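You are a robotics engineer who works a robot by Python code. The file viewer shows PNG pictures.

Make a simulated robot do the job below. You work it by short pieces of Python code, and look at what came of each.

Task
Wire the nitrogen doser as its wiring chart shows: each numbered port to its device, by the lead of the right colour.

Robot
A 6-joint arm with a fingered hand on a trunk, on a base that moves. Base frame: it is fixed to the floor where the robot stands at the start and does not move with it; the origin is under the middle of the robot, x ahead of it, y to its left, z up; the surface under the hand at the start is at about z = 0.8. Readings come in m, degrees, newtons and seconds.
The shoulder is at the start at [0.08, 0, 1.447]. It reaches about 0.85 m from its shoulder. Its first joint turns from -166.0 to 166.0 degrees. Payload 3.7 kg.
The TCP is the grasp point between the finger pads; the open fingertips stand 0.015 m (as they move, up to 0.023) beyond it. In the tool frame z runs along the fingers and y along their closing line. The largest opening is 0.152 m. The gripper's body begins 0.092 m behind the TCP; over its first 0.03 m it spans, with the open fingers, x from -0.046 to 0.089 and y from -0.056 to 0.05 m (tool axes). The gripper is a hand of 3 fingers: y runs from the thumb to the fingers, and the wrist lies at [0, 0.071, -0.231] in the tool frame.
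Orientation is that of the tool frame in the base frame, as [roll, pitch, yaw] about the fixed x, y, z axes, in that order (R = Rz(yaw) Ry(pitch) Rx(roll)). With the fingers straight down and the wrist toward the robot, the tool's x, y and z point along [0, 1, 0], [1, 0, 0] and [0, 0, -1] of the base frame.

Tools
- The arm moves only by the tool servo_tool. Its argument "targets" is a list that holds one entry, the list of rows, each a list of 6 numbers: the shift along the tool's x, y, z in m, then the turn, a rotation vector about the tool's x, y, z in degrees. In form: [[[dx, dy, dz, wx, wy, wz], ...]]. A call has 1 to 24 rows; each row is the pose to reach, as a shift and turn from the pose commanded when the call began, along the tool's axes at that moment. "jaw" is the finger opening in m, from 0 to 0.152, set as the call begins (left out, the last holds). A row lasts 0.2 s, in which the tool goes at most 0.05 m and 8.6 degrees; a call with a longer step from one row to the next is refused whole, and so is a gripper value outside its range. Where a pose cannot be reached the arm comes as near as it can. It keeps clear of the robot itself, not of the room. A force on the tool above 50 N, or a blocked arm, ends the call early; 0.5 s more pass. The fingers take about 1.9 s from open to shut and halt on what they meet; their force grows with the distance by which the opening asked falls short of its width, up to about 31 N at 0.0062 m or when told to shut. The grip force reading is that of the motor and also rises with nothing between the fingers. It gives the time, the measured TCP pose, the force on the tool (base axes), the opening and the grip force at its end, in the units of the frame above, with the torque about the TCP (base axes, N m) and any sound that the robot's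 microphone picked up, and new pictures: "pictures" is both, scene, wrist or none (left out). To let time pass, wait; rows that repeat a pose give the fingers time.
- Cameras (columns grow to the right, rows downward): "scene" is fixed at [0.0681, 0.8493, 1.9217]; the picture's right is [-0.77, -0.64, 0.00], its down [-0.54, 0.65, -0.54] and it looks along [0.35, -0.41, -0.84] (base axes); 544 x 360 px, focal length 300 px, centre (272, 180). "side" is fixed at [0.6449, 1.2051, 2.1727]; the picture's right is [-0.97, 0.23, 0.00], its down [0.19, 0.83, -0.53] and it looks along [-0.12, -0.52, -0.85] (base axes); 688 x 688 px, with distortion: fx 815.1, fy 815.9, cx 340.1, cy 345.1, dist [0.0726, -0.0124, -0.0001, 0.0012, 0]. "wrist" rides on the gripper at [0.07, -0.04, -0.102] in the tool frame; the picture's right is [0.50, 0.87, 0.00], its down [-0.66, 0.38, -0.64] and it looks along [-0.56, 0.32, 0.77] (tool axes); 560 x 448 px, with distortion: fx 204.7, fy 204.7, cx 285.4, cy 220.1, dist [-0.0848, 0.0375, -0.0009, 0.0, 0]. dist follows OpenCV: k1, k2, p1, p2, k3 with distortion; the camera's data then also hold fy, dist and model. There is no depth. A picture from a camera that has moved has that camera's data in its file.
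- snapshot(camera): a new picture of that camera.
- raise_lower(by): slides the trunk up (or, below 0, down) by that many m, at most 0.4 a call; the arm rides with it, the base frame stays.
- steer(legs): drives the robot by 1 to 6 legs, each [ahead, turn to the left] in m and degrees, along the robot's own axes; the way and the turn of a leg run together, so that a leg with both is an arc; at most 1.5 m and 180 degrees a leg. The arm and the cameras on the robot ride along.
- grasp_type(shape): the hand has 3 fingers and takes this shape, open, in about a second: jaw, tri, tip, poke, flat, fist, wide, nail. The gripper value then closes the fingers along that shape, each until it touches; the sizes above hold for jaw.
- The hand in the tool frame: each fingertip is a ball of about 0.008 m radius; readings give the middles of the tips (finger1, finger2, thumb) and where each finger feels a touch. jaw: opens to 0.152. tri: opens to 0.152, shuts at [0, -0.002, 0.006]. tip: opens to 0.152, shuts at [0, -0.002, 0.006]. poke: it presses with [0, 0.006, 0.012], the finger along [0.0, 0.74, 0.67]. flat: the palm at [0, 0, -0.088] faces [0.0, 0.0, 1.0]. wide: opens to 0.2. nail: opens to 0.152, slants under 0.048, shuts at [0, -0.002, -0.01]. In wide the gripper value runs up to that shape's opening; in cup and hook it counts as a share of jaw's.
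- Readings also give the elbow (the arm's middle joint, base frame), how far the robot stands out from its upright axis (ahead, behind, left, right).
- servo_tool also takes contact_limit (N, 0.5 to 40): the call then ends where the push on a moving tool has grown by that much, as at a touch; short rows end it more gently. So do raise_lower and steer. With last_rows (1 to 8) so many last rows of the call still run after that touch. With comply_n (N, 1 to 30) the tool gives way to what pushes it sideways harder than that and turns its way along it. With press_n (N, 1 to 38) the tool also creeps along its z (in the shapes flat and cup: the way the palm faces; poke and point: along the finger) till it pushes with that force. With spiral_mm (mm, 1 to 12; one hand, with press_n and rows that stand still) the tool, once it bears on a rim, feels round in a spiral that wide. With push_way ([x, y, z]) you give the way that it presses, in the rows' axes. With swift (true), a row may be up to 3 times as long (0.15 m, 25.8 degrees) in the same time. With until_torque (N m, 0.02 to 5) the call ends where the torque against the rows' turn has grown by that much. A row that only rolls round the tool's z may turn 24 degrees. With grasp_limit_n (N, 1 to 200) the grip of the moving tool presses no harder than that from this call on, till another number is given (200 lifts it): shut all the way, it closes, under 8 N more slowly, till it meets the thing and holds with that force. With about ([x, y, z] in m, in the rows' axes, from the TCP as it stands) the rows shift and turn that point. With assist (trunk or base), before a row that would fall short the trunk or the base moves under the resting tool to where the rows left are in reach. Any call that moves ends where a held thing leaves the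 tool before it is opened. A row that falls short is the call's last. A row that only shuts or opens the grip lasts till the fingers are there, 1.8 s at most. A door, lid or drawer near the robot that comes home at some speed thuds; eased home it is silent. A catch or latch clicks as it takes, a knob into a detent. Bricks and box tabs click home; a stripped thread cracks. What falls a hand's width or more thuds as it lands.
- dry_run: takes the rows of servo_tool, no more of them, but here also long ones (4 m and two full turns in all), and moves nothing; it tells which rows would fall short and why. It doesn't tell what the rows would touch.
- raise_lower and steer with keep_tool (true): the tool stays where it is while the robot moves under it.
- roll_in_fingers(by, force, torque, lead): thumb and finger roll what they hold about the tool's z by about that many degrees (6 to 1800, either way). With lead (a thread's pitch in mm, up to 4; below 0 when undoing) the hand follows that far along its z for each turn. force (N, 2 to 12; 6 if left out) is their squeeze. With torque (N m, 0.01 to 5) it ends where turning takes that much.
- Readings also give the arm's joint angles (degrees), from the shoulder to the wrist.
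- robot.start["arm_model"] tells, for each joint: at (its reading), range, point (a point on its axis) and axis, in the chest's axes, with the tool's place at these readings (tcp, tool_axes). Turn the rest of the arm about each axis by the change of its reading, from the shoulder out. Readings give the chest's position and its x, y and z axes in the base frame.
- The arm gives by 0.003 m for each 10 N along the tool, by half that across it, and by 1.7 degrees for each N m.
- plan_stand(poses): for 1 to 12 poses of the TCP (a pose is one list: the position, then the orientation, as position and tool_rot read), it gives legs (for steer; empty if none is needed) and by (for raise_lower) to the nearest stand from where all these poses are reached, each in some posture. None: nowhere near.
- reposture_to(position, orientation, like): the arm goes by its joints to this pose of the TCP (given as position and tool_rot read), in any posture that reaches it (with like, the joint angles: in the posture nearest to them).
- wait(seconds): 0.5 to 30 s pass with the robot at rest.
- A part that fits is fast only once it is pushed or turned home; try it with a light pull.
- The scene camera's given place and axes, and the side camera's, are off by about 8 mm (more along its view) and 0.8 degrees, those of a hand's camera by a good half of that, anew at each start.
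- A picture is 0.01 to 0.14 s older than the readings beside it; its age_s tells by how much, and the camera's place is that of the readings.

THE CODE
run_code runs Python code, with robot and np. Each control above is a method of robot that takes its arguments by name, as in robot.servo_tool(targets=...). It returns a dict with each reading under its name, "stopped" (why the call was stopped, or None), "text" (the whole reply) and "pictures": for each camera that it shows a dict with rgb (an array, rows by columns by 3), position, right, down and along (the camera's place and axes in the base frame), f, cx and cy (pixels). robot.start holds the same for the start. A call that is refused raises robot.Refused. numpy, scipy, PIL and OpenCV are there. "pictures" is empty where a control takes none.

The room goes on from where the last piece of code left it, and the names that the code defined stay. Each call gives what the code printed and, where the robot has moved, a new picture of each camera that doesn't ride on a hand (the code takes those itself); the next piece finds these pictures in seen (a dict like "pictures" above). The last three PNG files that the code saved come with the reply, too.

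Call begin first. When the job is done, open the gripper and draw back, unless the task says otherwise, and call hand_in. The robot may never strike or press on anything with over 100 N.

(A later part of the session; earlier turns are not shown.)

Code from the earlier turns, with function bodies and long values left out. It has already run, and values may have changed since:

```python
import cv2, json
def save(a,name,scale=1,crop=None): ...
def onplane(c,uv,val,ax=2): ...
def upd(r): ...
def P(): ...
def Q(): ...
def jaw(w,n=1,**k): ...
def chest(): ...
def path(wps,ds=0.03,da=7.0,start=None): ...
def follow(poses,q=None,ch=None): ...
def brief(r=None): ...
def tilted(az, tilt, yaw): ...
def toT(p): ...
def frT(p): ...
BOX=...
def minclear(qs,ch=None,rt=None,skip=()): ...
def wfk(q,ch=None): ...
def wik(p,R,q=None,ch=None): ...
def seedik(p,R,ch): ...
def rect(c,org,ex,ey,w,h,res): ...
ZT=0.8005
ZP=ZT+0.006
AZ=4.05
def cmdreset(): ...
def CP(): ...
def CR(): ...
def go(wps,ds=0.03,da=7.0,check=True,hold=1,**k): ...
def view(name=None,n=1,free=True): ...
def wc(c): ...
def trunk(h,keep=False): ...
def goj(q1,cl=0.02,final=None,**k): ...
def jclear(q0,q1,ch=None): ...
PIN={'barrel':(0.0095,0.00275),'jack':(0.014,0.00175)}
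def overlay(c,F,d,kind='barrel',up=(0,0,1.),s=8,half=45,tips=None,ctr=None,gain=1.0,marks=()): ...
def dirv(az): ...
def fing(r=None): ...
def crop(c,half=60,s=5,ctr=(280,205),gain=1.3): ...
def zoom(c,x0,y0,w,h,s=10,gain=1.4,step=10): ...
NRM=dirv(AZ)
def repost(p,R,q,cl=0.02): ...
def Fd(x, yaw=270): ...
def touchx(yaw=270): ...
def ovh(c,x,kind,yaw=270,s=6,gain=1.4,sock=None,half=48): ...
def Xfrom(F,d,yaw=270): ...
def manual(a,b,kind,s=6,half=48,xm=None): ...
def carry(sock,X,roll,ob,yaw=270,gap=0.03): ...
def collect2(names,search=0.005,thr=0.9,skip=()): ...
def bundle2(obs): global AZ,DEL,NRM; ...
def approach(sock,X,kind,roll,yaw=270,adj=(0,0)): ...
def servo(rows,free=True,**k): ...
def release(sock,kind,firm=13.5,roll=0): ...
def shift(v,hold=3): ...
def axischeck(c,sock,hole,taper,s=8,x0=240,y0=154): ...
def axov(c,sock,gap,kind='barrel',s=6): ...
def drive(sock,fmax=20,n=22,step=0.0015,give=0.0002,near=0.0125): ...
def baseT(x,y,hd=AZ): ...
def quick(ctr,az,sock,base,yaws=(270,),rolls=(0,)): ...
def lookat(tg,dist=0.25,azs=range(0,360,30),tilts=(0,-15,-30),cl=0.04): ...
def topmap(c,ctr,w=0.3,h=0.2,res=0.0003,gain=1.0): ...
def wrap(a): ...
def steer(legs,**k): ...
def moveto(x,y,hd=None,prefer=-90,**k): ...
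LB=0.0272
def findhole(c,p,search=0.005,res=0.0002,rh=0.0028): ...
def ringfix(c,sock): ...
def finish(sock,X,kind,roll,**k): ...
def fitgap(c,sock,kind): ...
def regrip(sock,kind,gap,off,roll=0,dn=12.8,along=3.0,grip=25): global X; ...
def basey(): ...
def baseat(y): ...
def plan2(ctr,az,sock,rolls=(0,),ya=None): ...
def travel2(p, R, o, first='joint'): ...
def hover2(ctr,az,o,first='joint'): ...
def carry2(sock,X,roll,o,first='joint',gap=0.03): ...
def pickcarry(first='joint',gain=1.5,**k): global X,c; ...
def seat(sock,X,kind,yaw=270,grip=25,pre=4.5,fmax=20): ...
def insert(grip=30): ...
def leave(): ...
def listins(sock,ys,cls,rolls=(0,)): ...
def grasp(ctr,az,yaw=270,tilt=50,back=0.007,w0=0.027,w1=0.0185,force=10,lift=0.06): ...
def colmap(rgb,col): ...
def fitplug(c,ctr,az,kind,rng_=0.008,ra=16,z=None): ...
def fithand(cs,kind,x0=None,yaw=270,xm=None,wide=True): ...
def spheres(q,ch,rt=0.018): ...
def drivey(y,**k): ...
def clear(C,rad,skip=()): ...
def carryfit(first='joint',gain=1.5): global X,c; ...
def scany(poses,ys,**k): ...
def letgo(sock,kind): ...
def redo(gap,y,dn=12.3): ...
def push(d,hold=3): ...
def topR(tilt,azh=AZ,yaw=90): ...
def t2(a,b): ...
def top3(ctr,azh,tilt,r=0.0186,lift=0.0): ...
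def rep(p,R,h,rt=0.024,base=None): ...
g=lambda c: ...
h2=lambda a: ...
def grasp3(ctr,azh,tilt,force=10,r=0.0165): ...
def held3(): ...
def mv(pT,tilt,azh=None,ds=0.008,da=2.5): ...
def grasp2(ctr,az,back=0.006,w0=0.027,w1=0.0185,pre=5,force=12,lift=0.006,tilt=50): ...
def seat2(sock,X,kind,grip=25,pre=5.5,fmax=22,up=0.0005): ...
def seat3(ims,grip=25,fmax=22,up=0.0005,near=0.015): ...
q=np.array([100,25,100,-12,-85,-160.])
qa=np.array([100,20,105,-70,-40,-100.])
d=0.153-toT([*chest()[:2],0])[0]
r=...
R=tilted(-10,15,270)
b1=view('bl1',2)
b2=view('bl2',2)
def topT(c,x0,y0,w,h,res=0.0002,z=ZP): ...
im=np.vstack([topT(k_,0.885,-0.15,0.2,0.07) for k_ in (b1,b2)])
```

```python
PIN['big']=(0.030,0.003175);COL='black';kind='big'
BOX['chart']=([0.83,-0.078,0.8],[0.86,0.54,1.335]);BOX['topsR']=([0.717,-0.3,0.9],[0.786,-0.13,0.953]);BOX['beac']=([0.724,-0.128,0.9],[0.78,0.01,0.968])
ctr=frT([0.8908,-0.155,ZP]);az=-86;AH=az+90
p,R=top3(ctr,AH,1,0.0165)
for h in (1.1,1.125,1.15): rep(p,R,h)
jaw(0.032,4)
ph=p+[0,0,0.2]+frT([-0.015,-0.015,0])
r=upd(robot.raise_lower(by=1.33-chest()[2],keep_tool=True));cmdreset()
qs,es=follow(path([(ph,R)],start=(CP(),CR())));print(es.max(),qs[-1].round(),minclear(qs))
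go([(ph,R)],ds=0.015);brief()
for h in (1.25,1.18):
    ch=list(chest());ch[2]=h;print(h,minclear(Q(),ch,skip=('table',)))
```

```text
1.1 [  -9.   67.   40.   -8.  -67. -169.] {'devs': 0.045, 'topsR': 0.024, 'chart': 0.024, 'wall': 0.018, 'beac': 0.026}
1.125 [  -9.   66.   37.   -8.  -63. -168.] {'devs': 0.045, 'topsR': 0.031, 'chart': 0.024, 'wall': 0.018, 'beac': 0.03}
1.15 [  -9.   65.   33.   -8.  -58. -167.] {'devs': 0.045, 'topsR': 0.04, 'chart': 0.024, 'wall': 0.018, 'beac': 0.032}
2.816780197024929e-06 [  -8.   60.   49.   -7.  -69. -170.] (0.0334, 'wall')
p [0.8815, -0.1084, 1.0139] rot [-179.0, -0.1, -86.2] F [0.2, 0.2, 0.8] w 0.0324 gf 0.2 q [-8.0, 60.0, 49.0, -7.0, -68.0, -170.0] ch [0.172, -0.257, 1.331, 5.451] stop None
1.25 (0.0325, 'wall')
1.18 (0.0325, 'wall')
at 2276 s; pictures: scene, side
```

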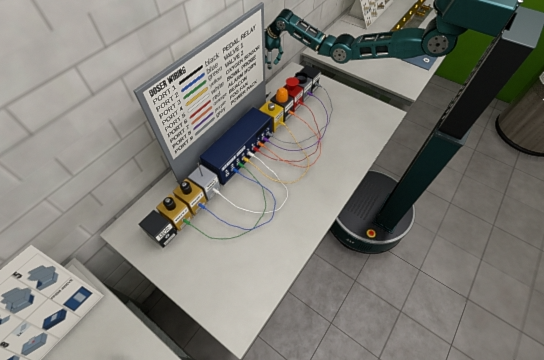

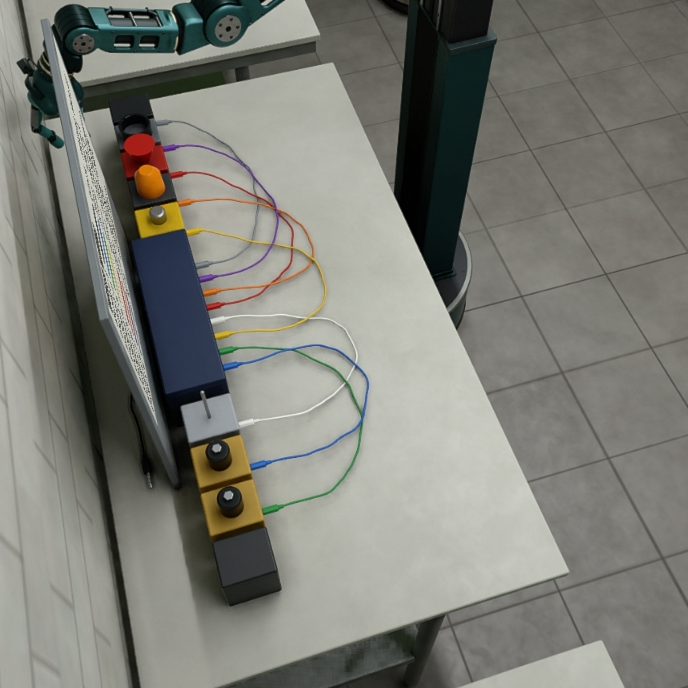

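```python
AH=1.0;R=tilted(AH,1,270)
go([(CP(),R)])
r=upd(robot.raise_lower(by=1.18-chest()[2],contact_limit=3));cmdreset();brief()
r=upd(robot.raise_lower(by=1.14-chest()[2],keep_tool=True));cmdreset();brief()
p,R=top3(ctr,AH,1,0.0165)
go([(p+[0,0,0.05]+frT([-0.004,-0.005,0]),R)],ds=0.005,contact_limit=3);brief();print(minclear(Q(),skip=('table',)))
c=view('blk',3)
im=topT(c,0.89,-0.16,0.1,0.05,0.0001);save(np.clip(255*(im/255.)**0.6,0,255).astype(np.uint8),'t.png')
save(overlay(wc(c),ctr+LB/2*dirv(az),dirv(az),kind,half=55,s=7,gain=1.8),'a.png')
```

```text
p [0.8837, -0.1077, 0.8636] rot [-179.0, -0.1, -88.9] F [0.4, -0.5, -0.2] w 0.0324 gf 0.1 q [-9.0, 61.0, 48.0, -9.0, -68.0, -167.0] ch [0.173, -0.256, 1.18, 5.451] stop None
p [0.8843, -0.1086, 0.8639] rot [-178.9, 0.0, -89.0] F [0.3, -0.3, -0.3] w 0.0324 gf 0.1 q [-9.0, 63.0, 51.0, -9.0, -74.0, -168.0] ch [0.172, -0.255, 1.142, 5.451] stop None
p [0.889, -0.0975, 0.8636] rot [-179.0, -0.1, -88.9] F [0.0, 0.4, -0.2] w 0.0324 gf 0.2 q [-10.0, 66.0, 45.0, -10.0, -71.0, -166.0] ch [0.172, -0.255, 1.142, 5.451] stop None
(0.0255, 'chart')
at 2290 s; pictures: scene, side, t.png, a.png
```

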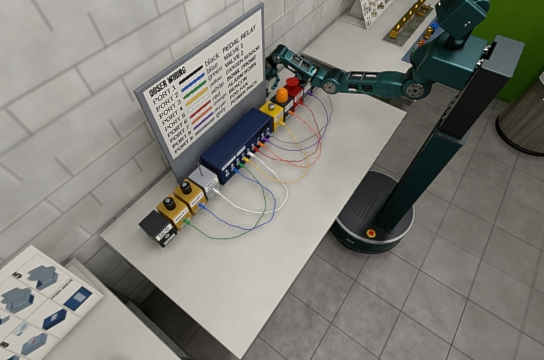

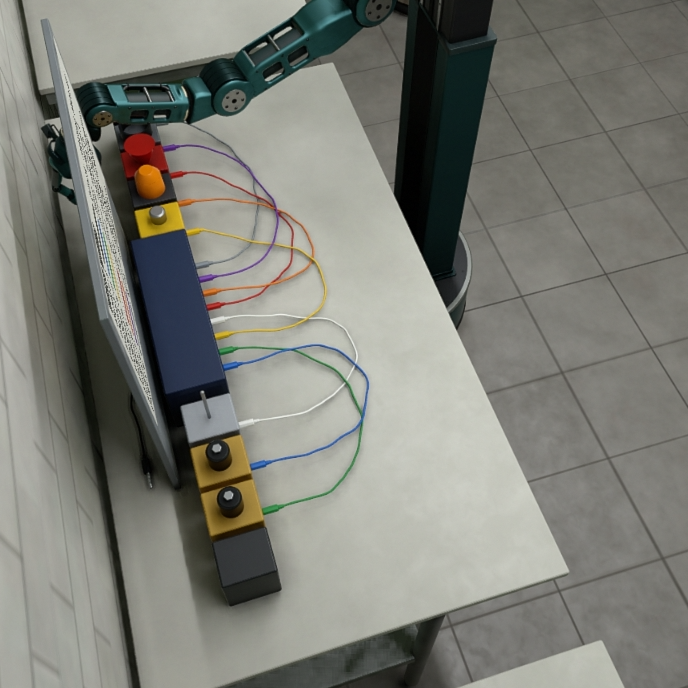

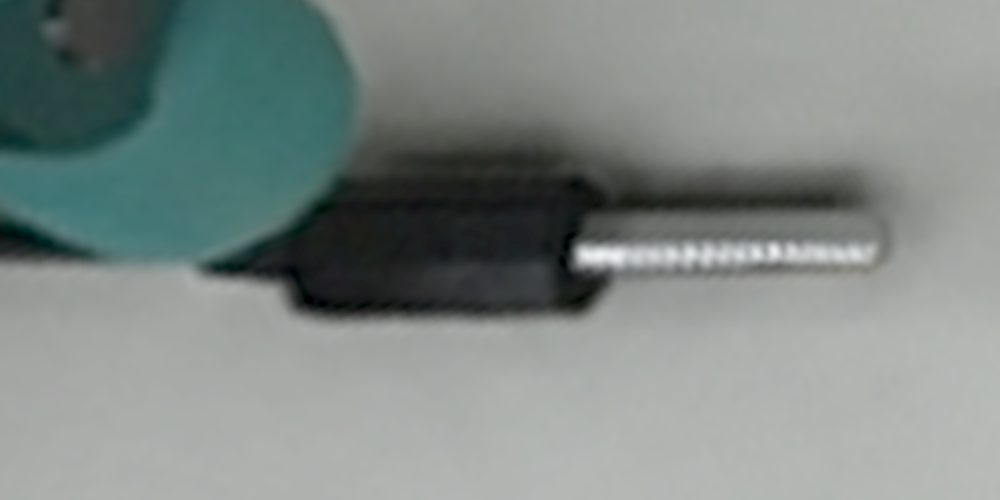

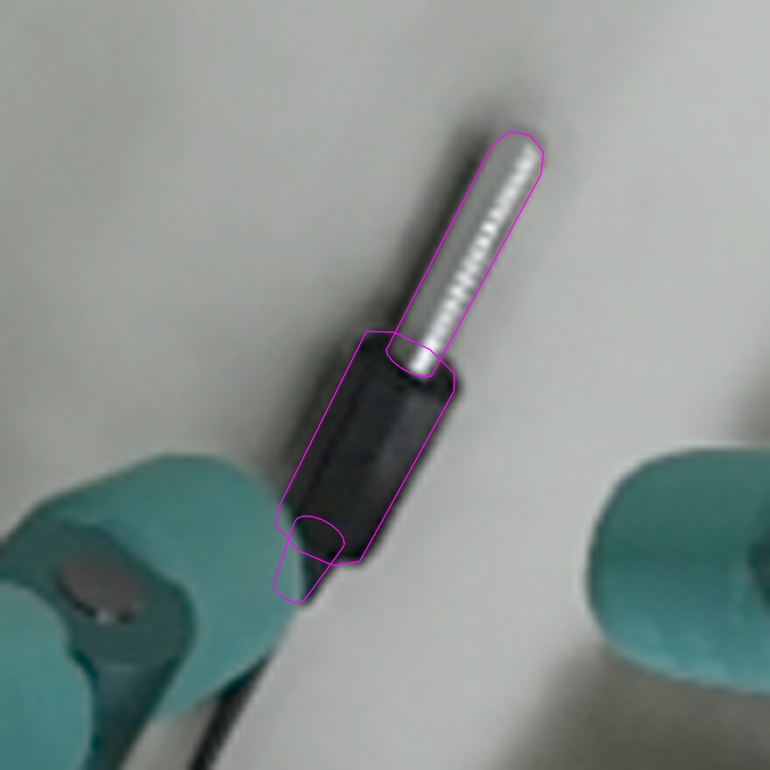

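```python
ctr=frT([0.8903,-0.155,ZP])
c0,c=grasp3(ctr,AH,1)
go([(CP()+[0,0,0.007],CR())],ds=0.002,free=False);fing();c2=view(None,1,False)
save(np.hstack([crop(c0,55,5,gain=1.7),crop(c,55,5,gain=1.7),crop(c2,55,5,gain=1.7)]),'t.png')
```

```text
None
True [0.     0.0006 0.0002]
w 0.0295 gf 0.0 r [23.  23.2 23.5] z [6.4 5.9 6.2] F [0.2, -0.3, 1.6] {'touch': [[0.0153, 0.0145, 0.0164], None, None]}
True [0.0005 0.0016 0.0009]
w 0.0232 gf 0.3 r [16.9 17.8 19.8] z [4.9 5.3 5.7] F [-0.1, -0.1, -0.4] {'touch': [None, [-0.0124, 0.0112, 0.014], None]}
[-0.2071 -0.3763  3.4   ] [0.0002 0.001  0.0005]
w 0.0199 gf 10.2 r [12.2 13.9 17.6] z [3.3 3.6 6.3] F [-0.14, -0.22, 2.27] {'touch': [[0.0093, 0.0002, 0.006], [-0.0096, 0.0017, 0.0056], [0.0014, -0.013, 0.0062]]}
w 0.0184 gf 6.7 r [10.2 10.3 17.2] z [2.4 3.3 5.6] F [-0.3, 0.5, 0.0] {'touch': [[0.0077, -0.0012, 0.0112], [-0.0066, 0.0001, 0.008], [0.0008, -0.0125, 0.0075]]}
at 2306 s; pictures: scene, side, t.png
```

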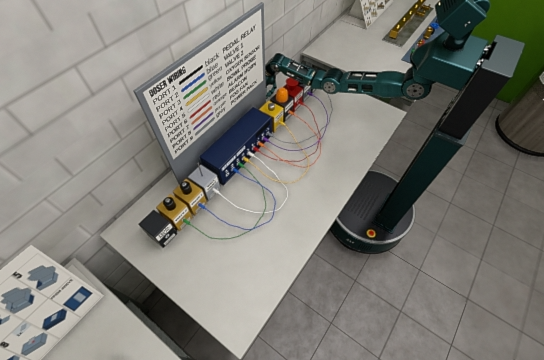

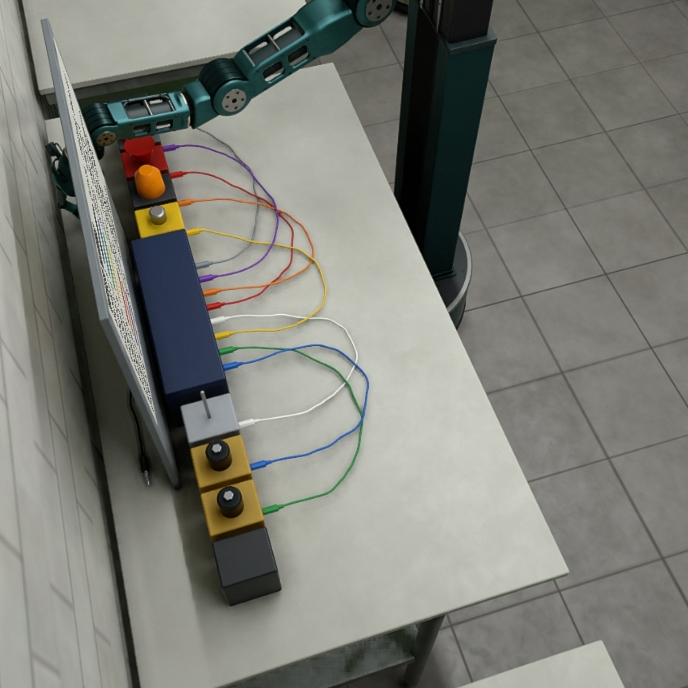

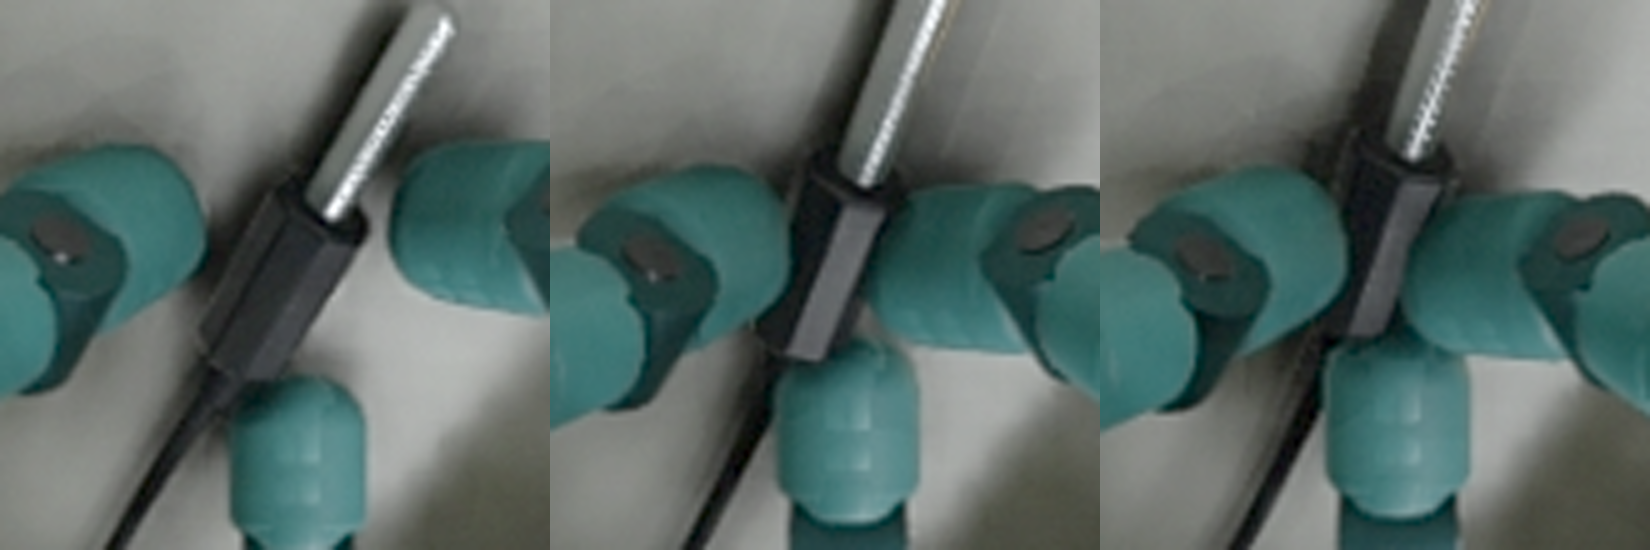

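```python
cmdreset();ims=[]
for i in range(3):
    p=CP()+frT([-0.002,-0.02,0]);AH-=3
    go([(p,tilted(AH,1,270))],ds=0.003);fing();held3();ims.append(crop(view(None,1),65,4,gain=1.7))
upd(robot.wait(seconds=5));fing();ims.append(crop(view(None,1),65,4,gain=1.7))
print(toT(P()),Q(),minclear(Q(),skip=('table',)));save(np.hstack(ims[1:]),'t.png')
```

```text
w 0.0185 gf 6.9 r [10.2 10.3 17.2] z [2.4 3.3 5.6] F [-0.5, -0.1, 0.6] {'touch': [[0.0075, -0.001, 0.0112], [-0.0076, -0.0003, 0.0082], [0.0011, -0.0123, 0.0073]]}
w 0.0185 gf 6.8 r [10.2 10.3 17.2] z [2.4 3.3 5.6] F [-1.4, -0.7, -0.7] {'touch': [[0.0075, -0.0009, 0.0109], [-0.0075, 0.0005, 0.0083], [0.0014, -0.0121, 0.0077]]}
w 0.0185 gf 7.2 r [10.2 10.3 17.2] z [2.4 3.3 5.6] F [0.6, 0.4, 0.2] {'touch': [[0.0081, -0.0008, 0.0105], [-0.0079, 0.0, 0.0079], [0.0014, -0.0124, 0.0066]]}
w 0.0185 gf 7.0 r [10.2 10.3 17.2] z [2.4 3.3 5.6] F [0.04, 0.13, -0.24] {'touch': [[0.0081, -0.0011, 0.0107], [-0.0083, 0.0004, 0.0078], [0.0012, -0.0122, 0.007]]}
[ 0.8811 -0.2135  0.8205] [  -5.3   61.4   45.   -12.9  -67.4 -160.7] (0.0301, 'wall')
at 2318 s; pictures: scene, side, t.png
```

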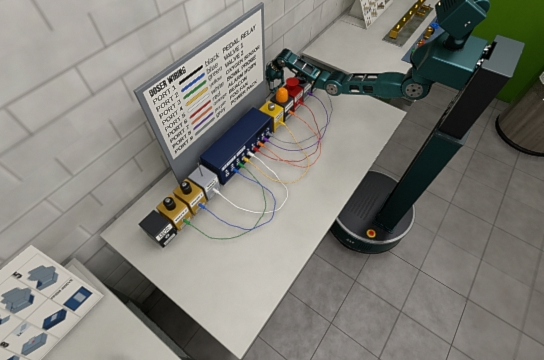

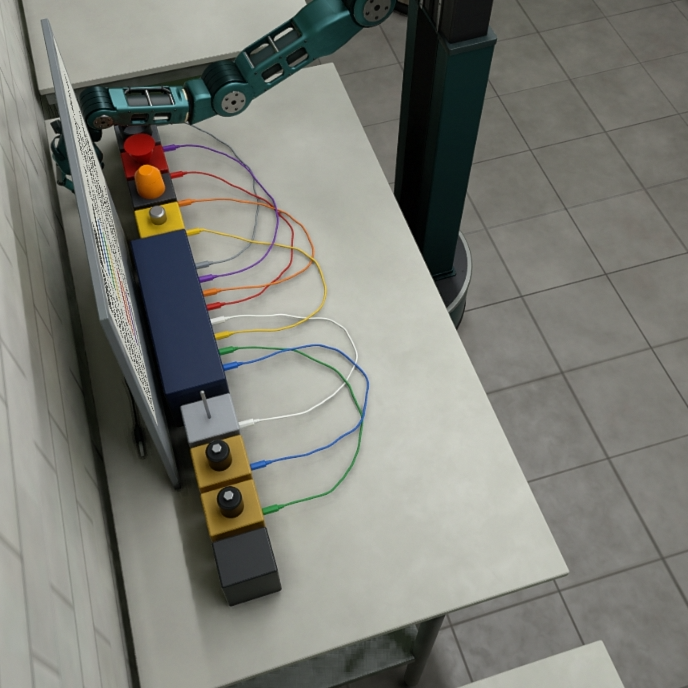

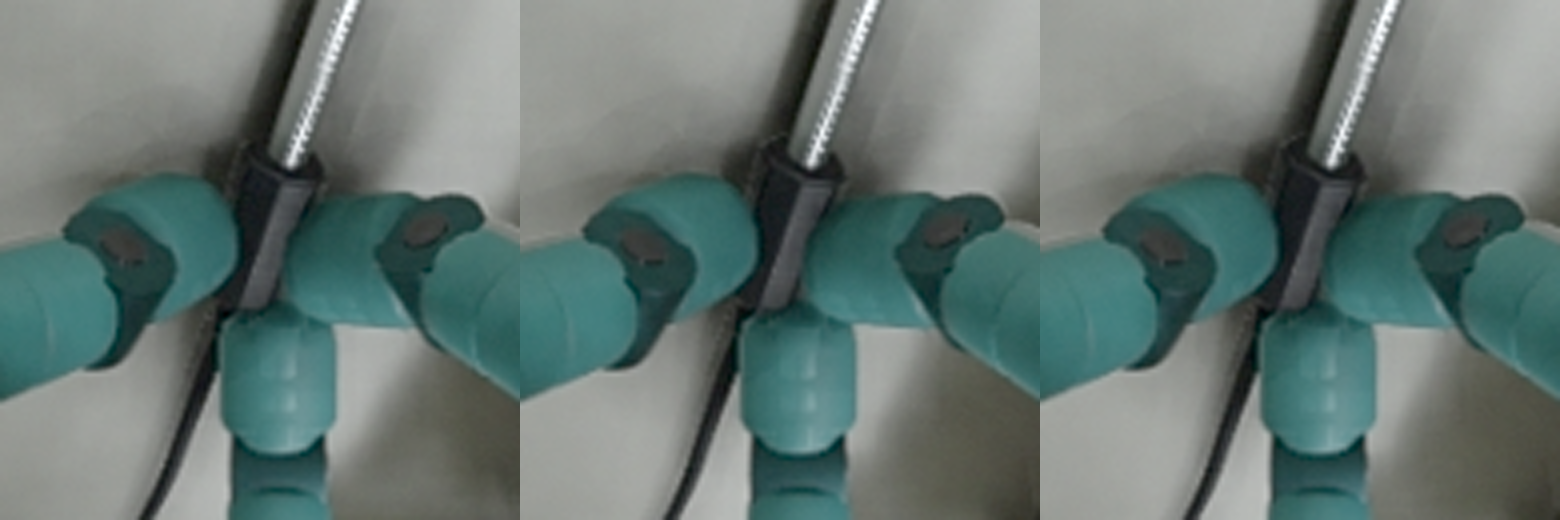

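```python
ims=[]
for i in range(3):
    go([(CP()+[0,0,0.015]+frT([0,-0.008,0]),CR())],ds=0.003);upd(robot.wait(seconds=2));fing();held3();ims.append(crop(view(None,1),65,4,gain=1.7))
print(toT(P()));save(np.hstack(ims),'t.png')
```

```text
w 0.0185 gf 6.8 r [10.2 10.3 17.2] z [2.4 3.3 5.6] F [-0.03, 0.11, -0.04] {'touch': [[0.0079, -0.0009, 0.0109], [-0.0084, 0.0001, 0.0082], [0.0, -0.0118, 0.0071]]}
w 0.019 gf 6.8 r [10.2 10.3 17.2] z [2.4 3.3 5.6] F [-0.14, 0.07, -0.15] {'touch': [[0.0097, -0.0006, 0.0112], [-0.0081, -0.0008, 0.0077], [0.0014, -0.0121, 0.0074]]}
w 0.0186 gf 7.0 r [10.2 10.3 17.2] z [2.4 3.3 5.6] F [-0.14, 0.08, -0.17] {'touch': [[0.0089, -0.0017, 0.0111], [-0.0071, -0.0004, 0.0083], [0.0009, -0.0118, 0.007]]}
[ 0.8806 -0.239   0.8647]
at 2332 s; pictures: scene, side, t.png
```

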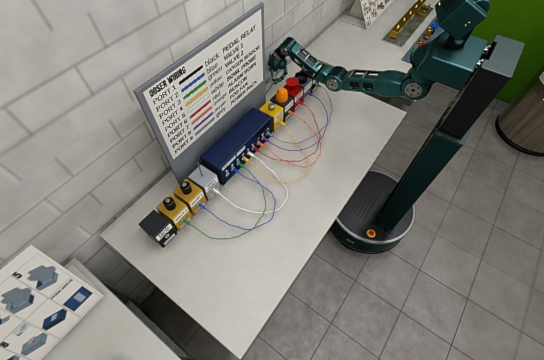

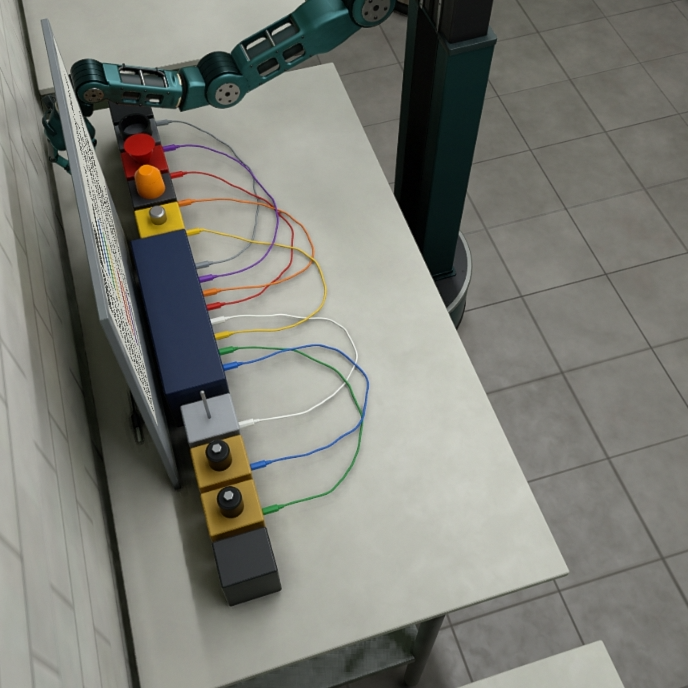

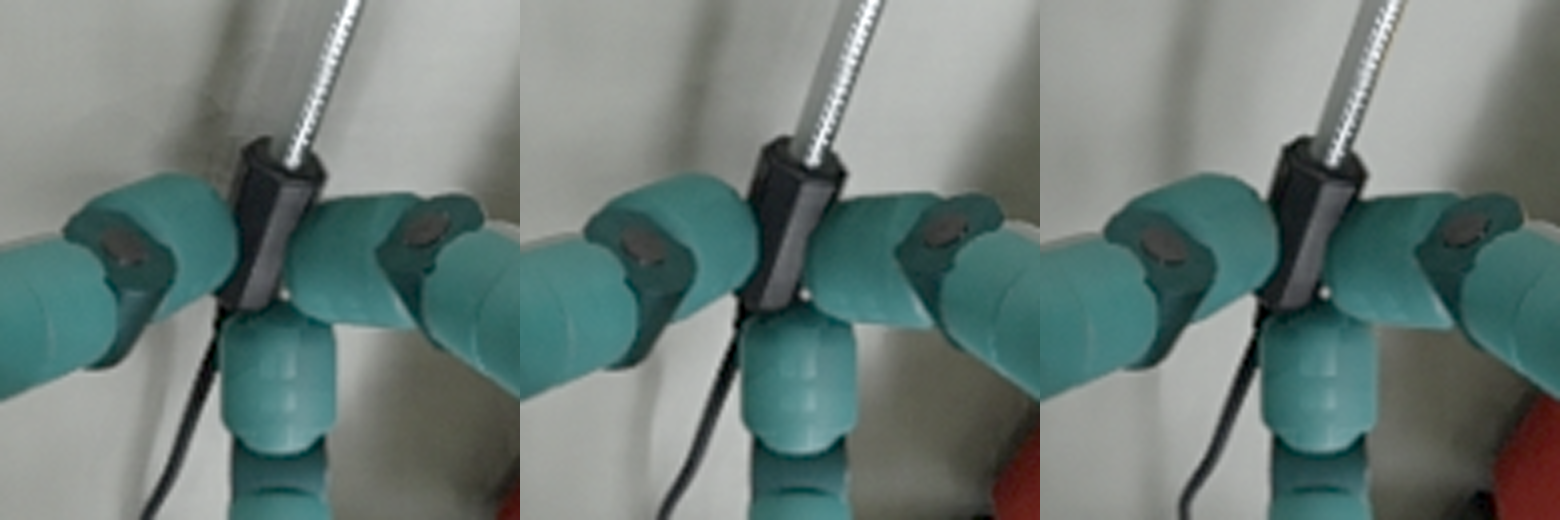

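```python
mv([0.88,-0.30,0.95],12,-15)
trunk(1.27);held3()
mv([0.88,-0.36,1.14],35,-24)
c=view(None,1);save(np.hstack([crop(c,65,4,gain=1.5)[:520],cv2.resize(c['rgb'],(650,520))]),'a.png')
trunk(1.37);held3();trunk(1.47);fing();held3()
c=view(None,1);save(np.hstack([crop(c,65,4,gain=1.5)[:520],cv2.resize(c['rgb'],(650,520))]),'b.png');print(toT(P()))
for pT,t,a in [([0.87,-0.40,1.47],50,-32),([0.86,-0.41,1.60],60,-36)]: print(wik(frT(pT),tilted(a,t,270)))
```

```text
[ 0.88  -0.298  0.95 ] [   1.   62.   70.  -15.  -82. -166.] (0.0307, 'wall') w 0.0172 gf 5.2 r [10.8 10.3 17.2] z [3.2 3.3 6. ] F [-0.1, -0.8, -0.4] {'touch': [[0.009, -0.0009, 0.0107], [-0.0075, 0.0001, 0.0082], [0.0009, -0.012, 0.0076]]}
w 0.0147 gf 2.9 r [11.3 10.7 16.3] z [3.8 3.7 5.8] F [-0.6, -0.2, 0.3] {'touch': [[0.0099, 0.0009, 0.012], None, [0.0033, -0.011, 0.0093]]}
Traceback (most recent call last):
  File "code184", line 2, in <module>
    trunk(1.27);held3()
                ~~~~~^^
  File "code142", line 4, in held3
    if ST['r']['stopped'] or ST['r']['gripper_force']<4 or sum(x is not None for x in t)<2: fing();raise RuntimeError('hold?')
                                                                                                   ^^^^^^^^^^^^^^^^^^^^^^^^^^^
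RuntimeError: hold?
at 2338 s; pictures: scene, side
```

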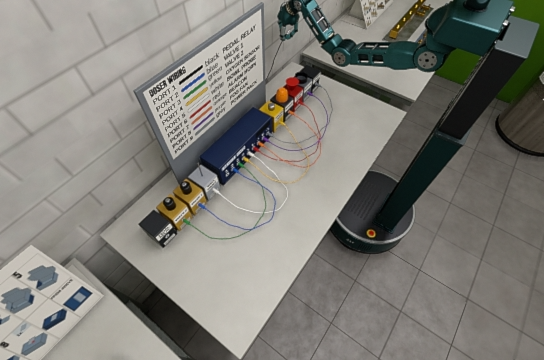

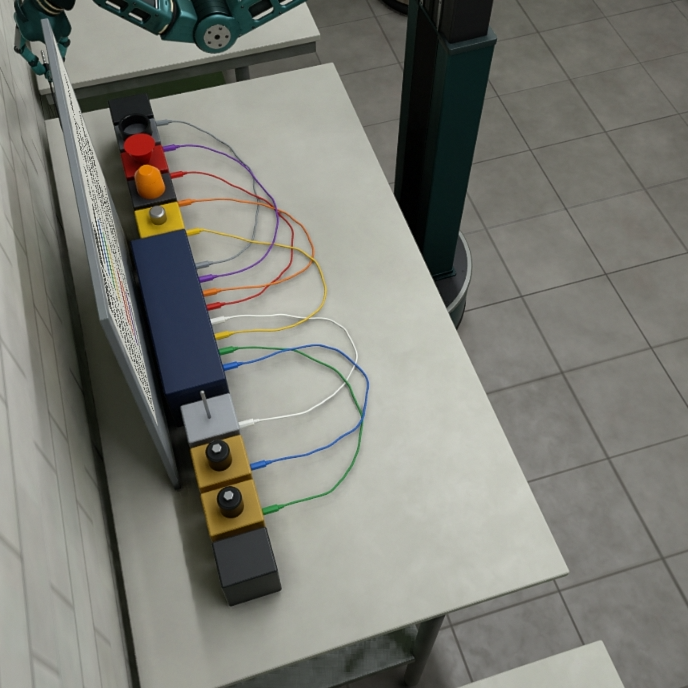

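```python
c=view(None,1);fing();save(np.hstack([crop(c,65,4,gain=1.5)[:520],cv2.resize(c['rgb'],(650,520))]),'a.png');print(toT(P()))
```

```text
>> ['heard: thud']
w 0.016 gf 0.0 r [16.7 16.  16.3] z [6.1 5.9 5.8] F [-1.13, 0.68, 0.17] {}
[ 0.8817 -0.2994  1.0803]
at 2339 s; pictures: scene, side, a.png
```

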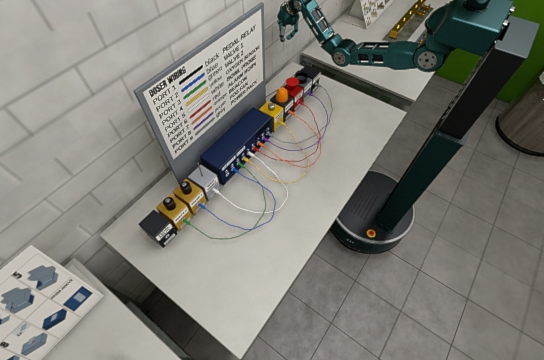

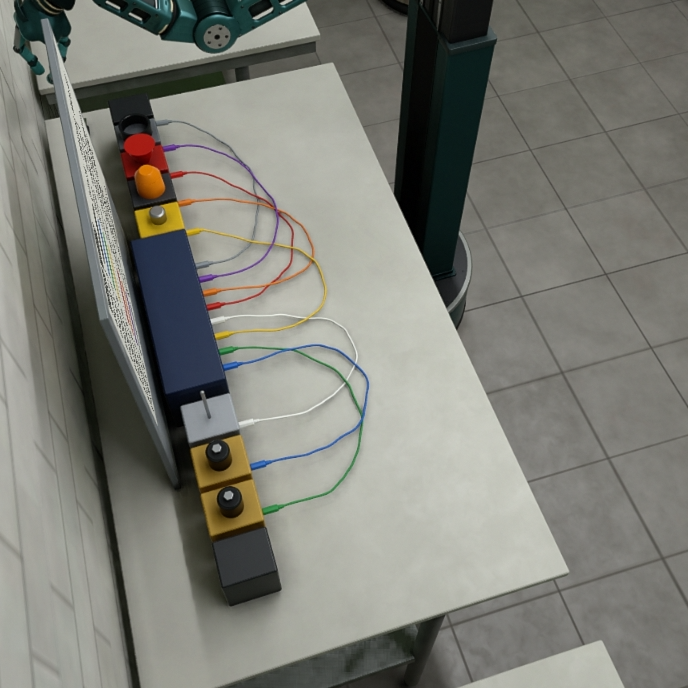

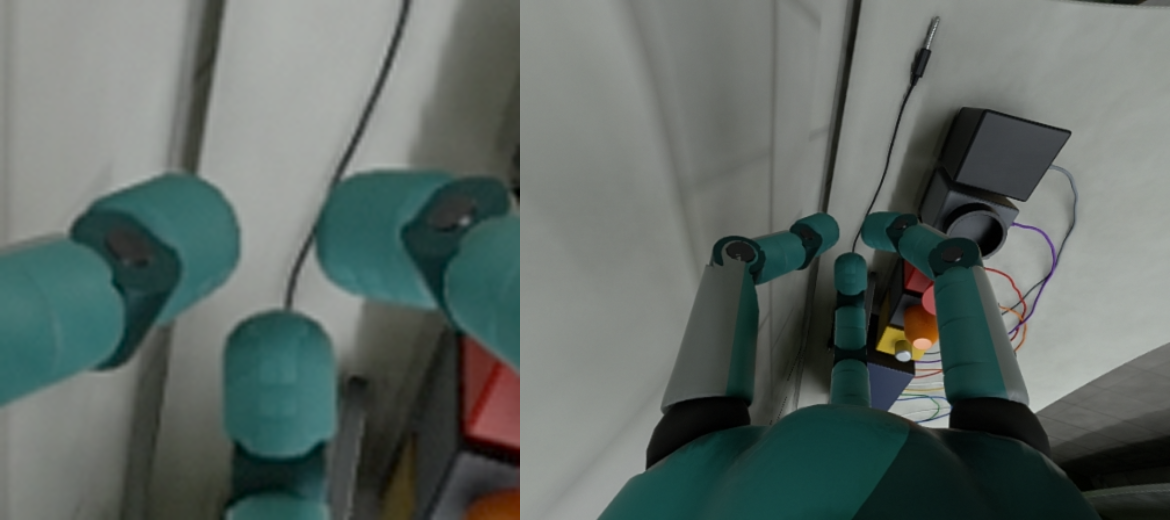

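```python
jaw(0.06,4)
mv0=lambda pT,t,a: go([(frT(pT),tilted(a,t,270))],ds=0.015,da=4)
mv0([0.84,-0.40,1.00],8,-26);c=view('blk2',3);brief()
im=rect(wc(c),frT([0.82,-0.36,ZP]),frT([0,-1,0]),frT([-1,0,0]),1000,750,0.0004);im=np.clip(255*(im/255.)**0.7,0,255).astype(np.uint8)
for x in np.arange(0.7,0.97,0.05):
    for y in np.arange(-0.55,-0.17,0.05): cv2.circle(im,(int(499.5+(-0.36-y)/0.0004),int(374.5+(0.82-x)/0.0004)),2,(255,0,255),-1)
save(im,'t.png');save(g(c),'a.png')
```

```text
p [0.8673, -0.3392, 1.0003] rot [-172.2, -0.2, -115.9] F [-0.8, 0.4, 0.4] w 0.06 gf 0.0 q [10.0, 53.0, 73.0, -16.0, -81.0, -163.0] ch [0.171, -0.257, 1.269, 5.451] stop None
at 2344 s; pictures: scene, side, t.png, a.png
```

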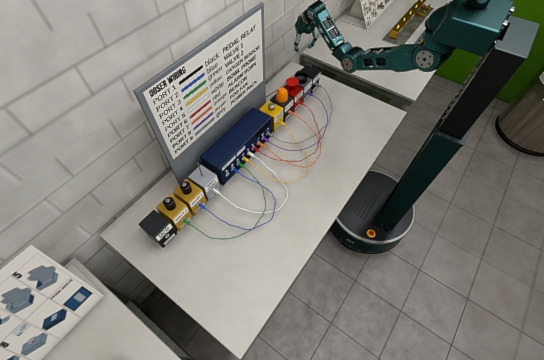

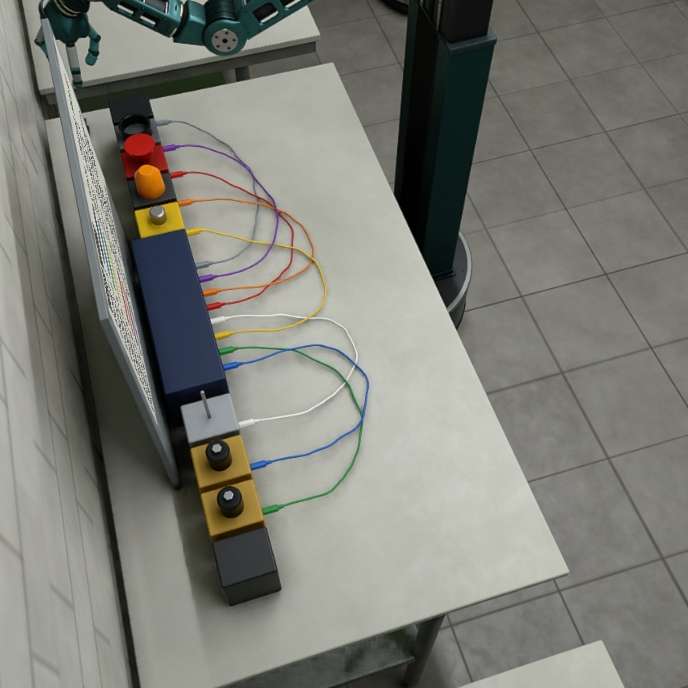

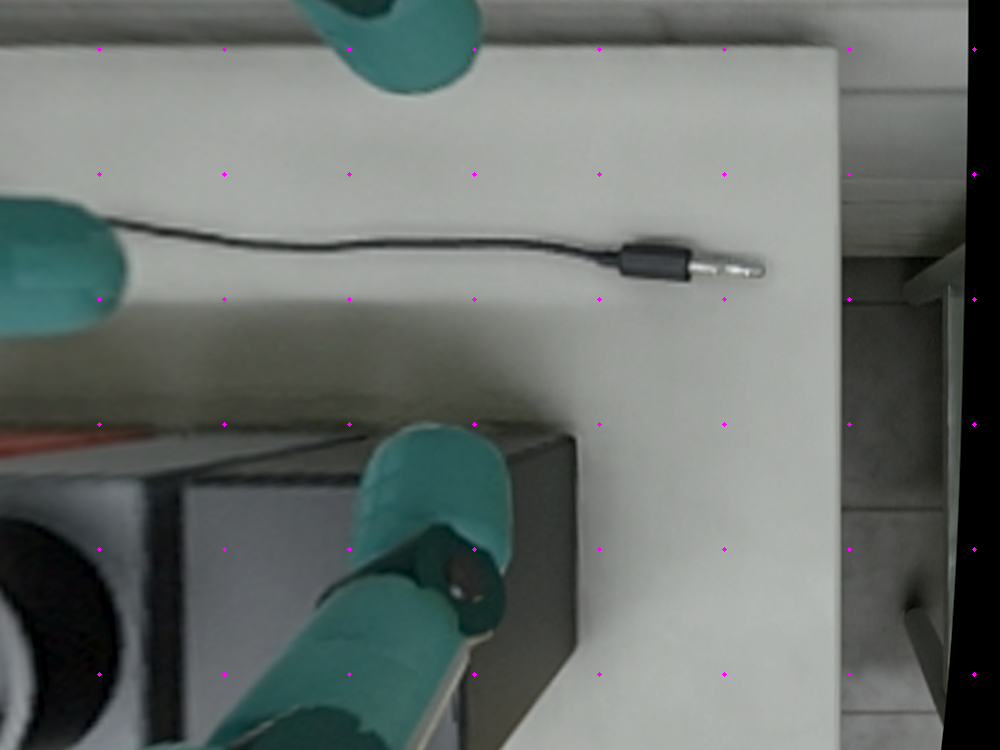

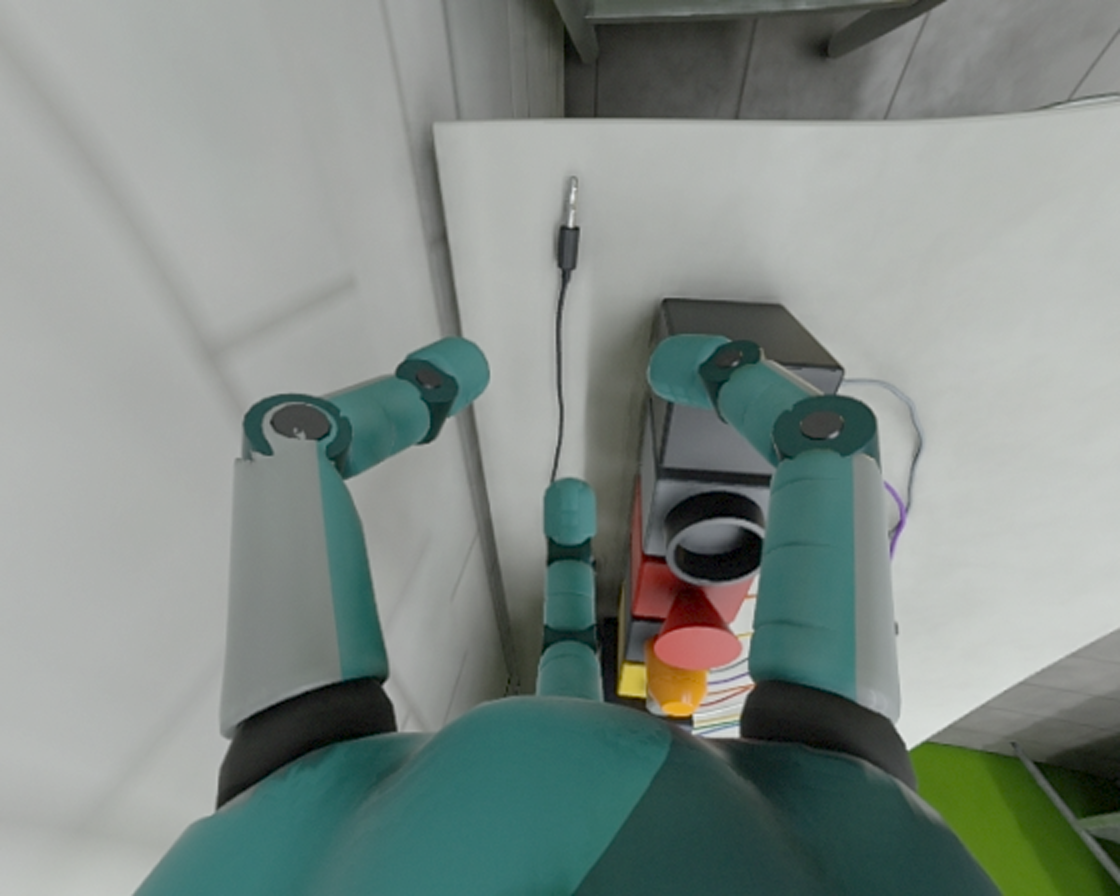

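```python
r=upd(robot.raise_lower(by=0.1));cmdreset()
mv0([0.77,-0.40,1.05],10,-30);brief()
r=upd(robot.grasp_type(shape='nail'));cmdreset();print(r['text'])
ims=[]
for w in (0.05,0.034,0.024,0.012):
    jaw(w,6);print(w,end=' ');fing();c=view(None,1);ims.append(cv2.resize(c['rgb'][100:400,80:480],(640,480)))
save(np.vstack([np.hstack(ims[:2]),np.hstack(ims[2:])]),'t.png')
```

```text
p [0.796, -0.3465, 1.0505] rot [-169.9, 0.2, -120.1] F [-0.3, 0.4, -0.3] w 0.0601 gf 0.1 q [11.0, 37.0, 95.0, -19.0, -85.0, -162.0] ch [0.172, -0.256, 1.368, 5.451] stop None
t: 2348.4
position: [0.7959, -0.3466, 1.0507]
tool_rot: [-170.0, 0.2, -120.1]
contact_force: [0.0, 1.2, 0.5]
moment: [-0.02, 0.0, 0.01]
gripper_width: 0.1433
gripper_force: 0.1
shape: nail
fingertips: [[0.0717, 0.0421, 0.0061], [-0.0724, 0.042, 0.007], [0.0001, -0.0836, 0.0059]]
joint angles: [10.9, 36.9, 0.0, 95.1, -18.6, -84.9, -161.8]
elbow: [0.4825, -0.2758, 1.1137]
trunk travel left (down, up): [-0.73, 0.11]
robot x, y, heading: [0.1695, -0.2564, 5.5]
stands out: [0.694, 0.268, 0.304, 0.304]
chest position: [0.1716, -0.2557, 1.3675]
chest axes: [[0.9955, 0.095, 0.0], [-0.095, 0.9955, 0.0], [0.0, 0.0, 1.0]]
0.05 w 0.0502 gf 0.1 r [33.5 33.9 33.6] z [-8.8 -8.2 -9.4] F [-0.11, 0.02, -0.05] {}
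0.034 w 0.0328 gf 0.1 r [25.8 24.3 25.1] z [ -9.7 -10.6 -10.4] F [0.15, 0.14, -0.03] {}
0.024 w 0.0241 gf 0.0 r [20.  19.7 20.1] z [-10.1 -10.3  -9.9] F [0.18, -0.06, 0.07] {}
0.012 w 0.0116 gf 0.1 r [14.  13.8 14.5] z [-10.   -9.4 -10.2] F [0.1, -0.09, 0.1] {}
at 2359 s; pictures: scene, side, t.png
```

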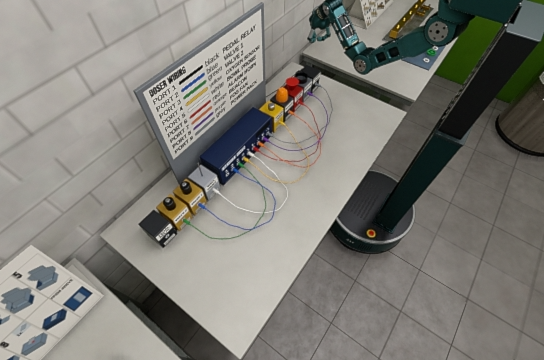

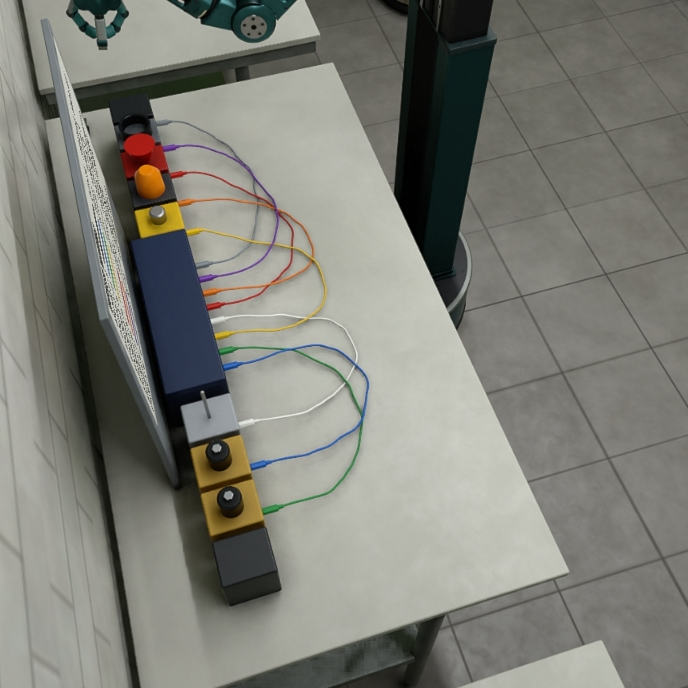

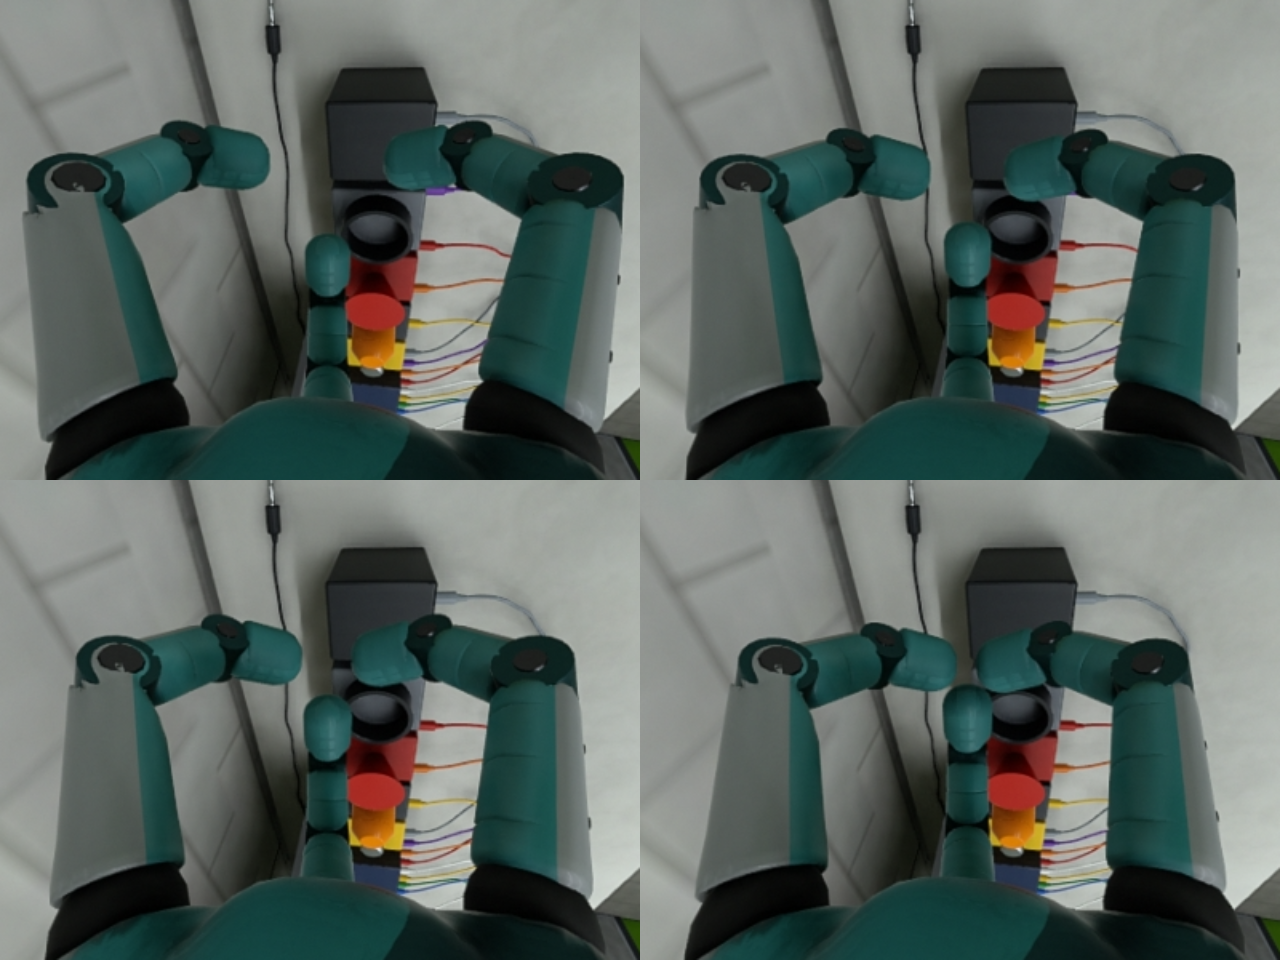

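```python
BOX['devs']=([0.707,-0.392,0.8005],[0.797,0.755,0.911])
ctr=frT([0.865,-0.4226,ZP]);az=-90;AH=0.0
def topN(ctr,azh,r=0.0185):
    R=tilted(azh,0,270);m=R@np.array([0,-r/4,0]);return np.array([ctr[0]-m[0],ctr[1]-m[1],ZT+0.008-0.010]),R
p,R=topN(ctr,AH)
for h in (1.1,1.15,1.2): rep(p,R,h,rt=0.05)
jaw(0.034,4)
ph=frT([0.74,-0.42,1.07]);S_=seedik(ph,R,chest());print([s.round() for s in S_],[jclear(Q(),s) for s in S_])
for t in np.linspace(0,1,7): print(toT(wfk(Q()+(S_[0]-Q())*t)[0]).round(3))
```

```text
1.1 [ 17.  63.  47.   8. -70. 169.] {'devs': 0.026, 'topsR': 0.058, 'wall': 0.039}
1.15 [ 17.  60.  41.   8. -62. 168.] {'devs': 0.026, 'wall': 0.039}
1.2 [ 17.  61.  28.   9. -51. 165.] {'devs': 0.026, 'wall': 0.039}
[array([ 20.,  42.,  94.,  10., -97., 170.])] [(0.0566, 'wall')]
[ 0.769 -0.401  1.05 ]
[ 0.832 -0.348  1.085]
[ 0.883 -0.373  1.153]
[ 0.882 -0.454  1.185]
[ 0.829 -0.517  1.155]
[ 0.766 -0.502  1.096]
[ 0.74 -0.42  1.07]
at 2361 s; pictures: scene, side
```

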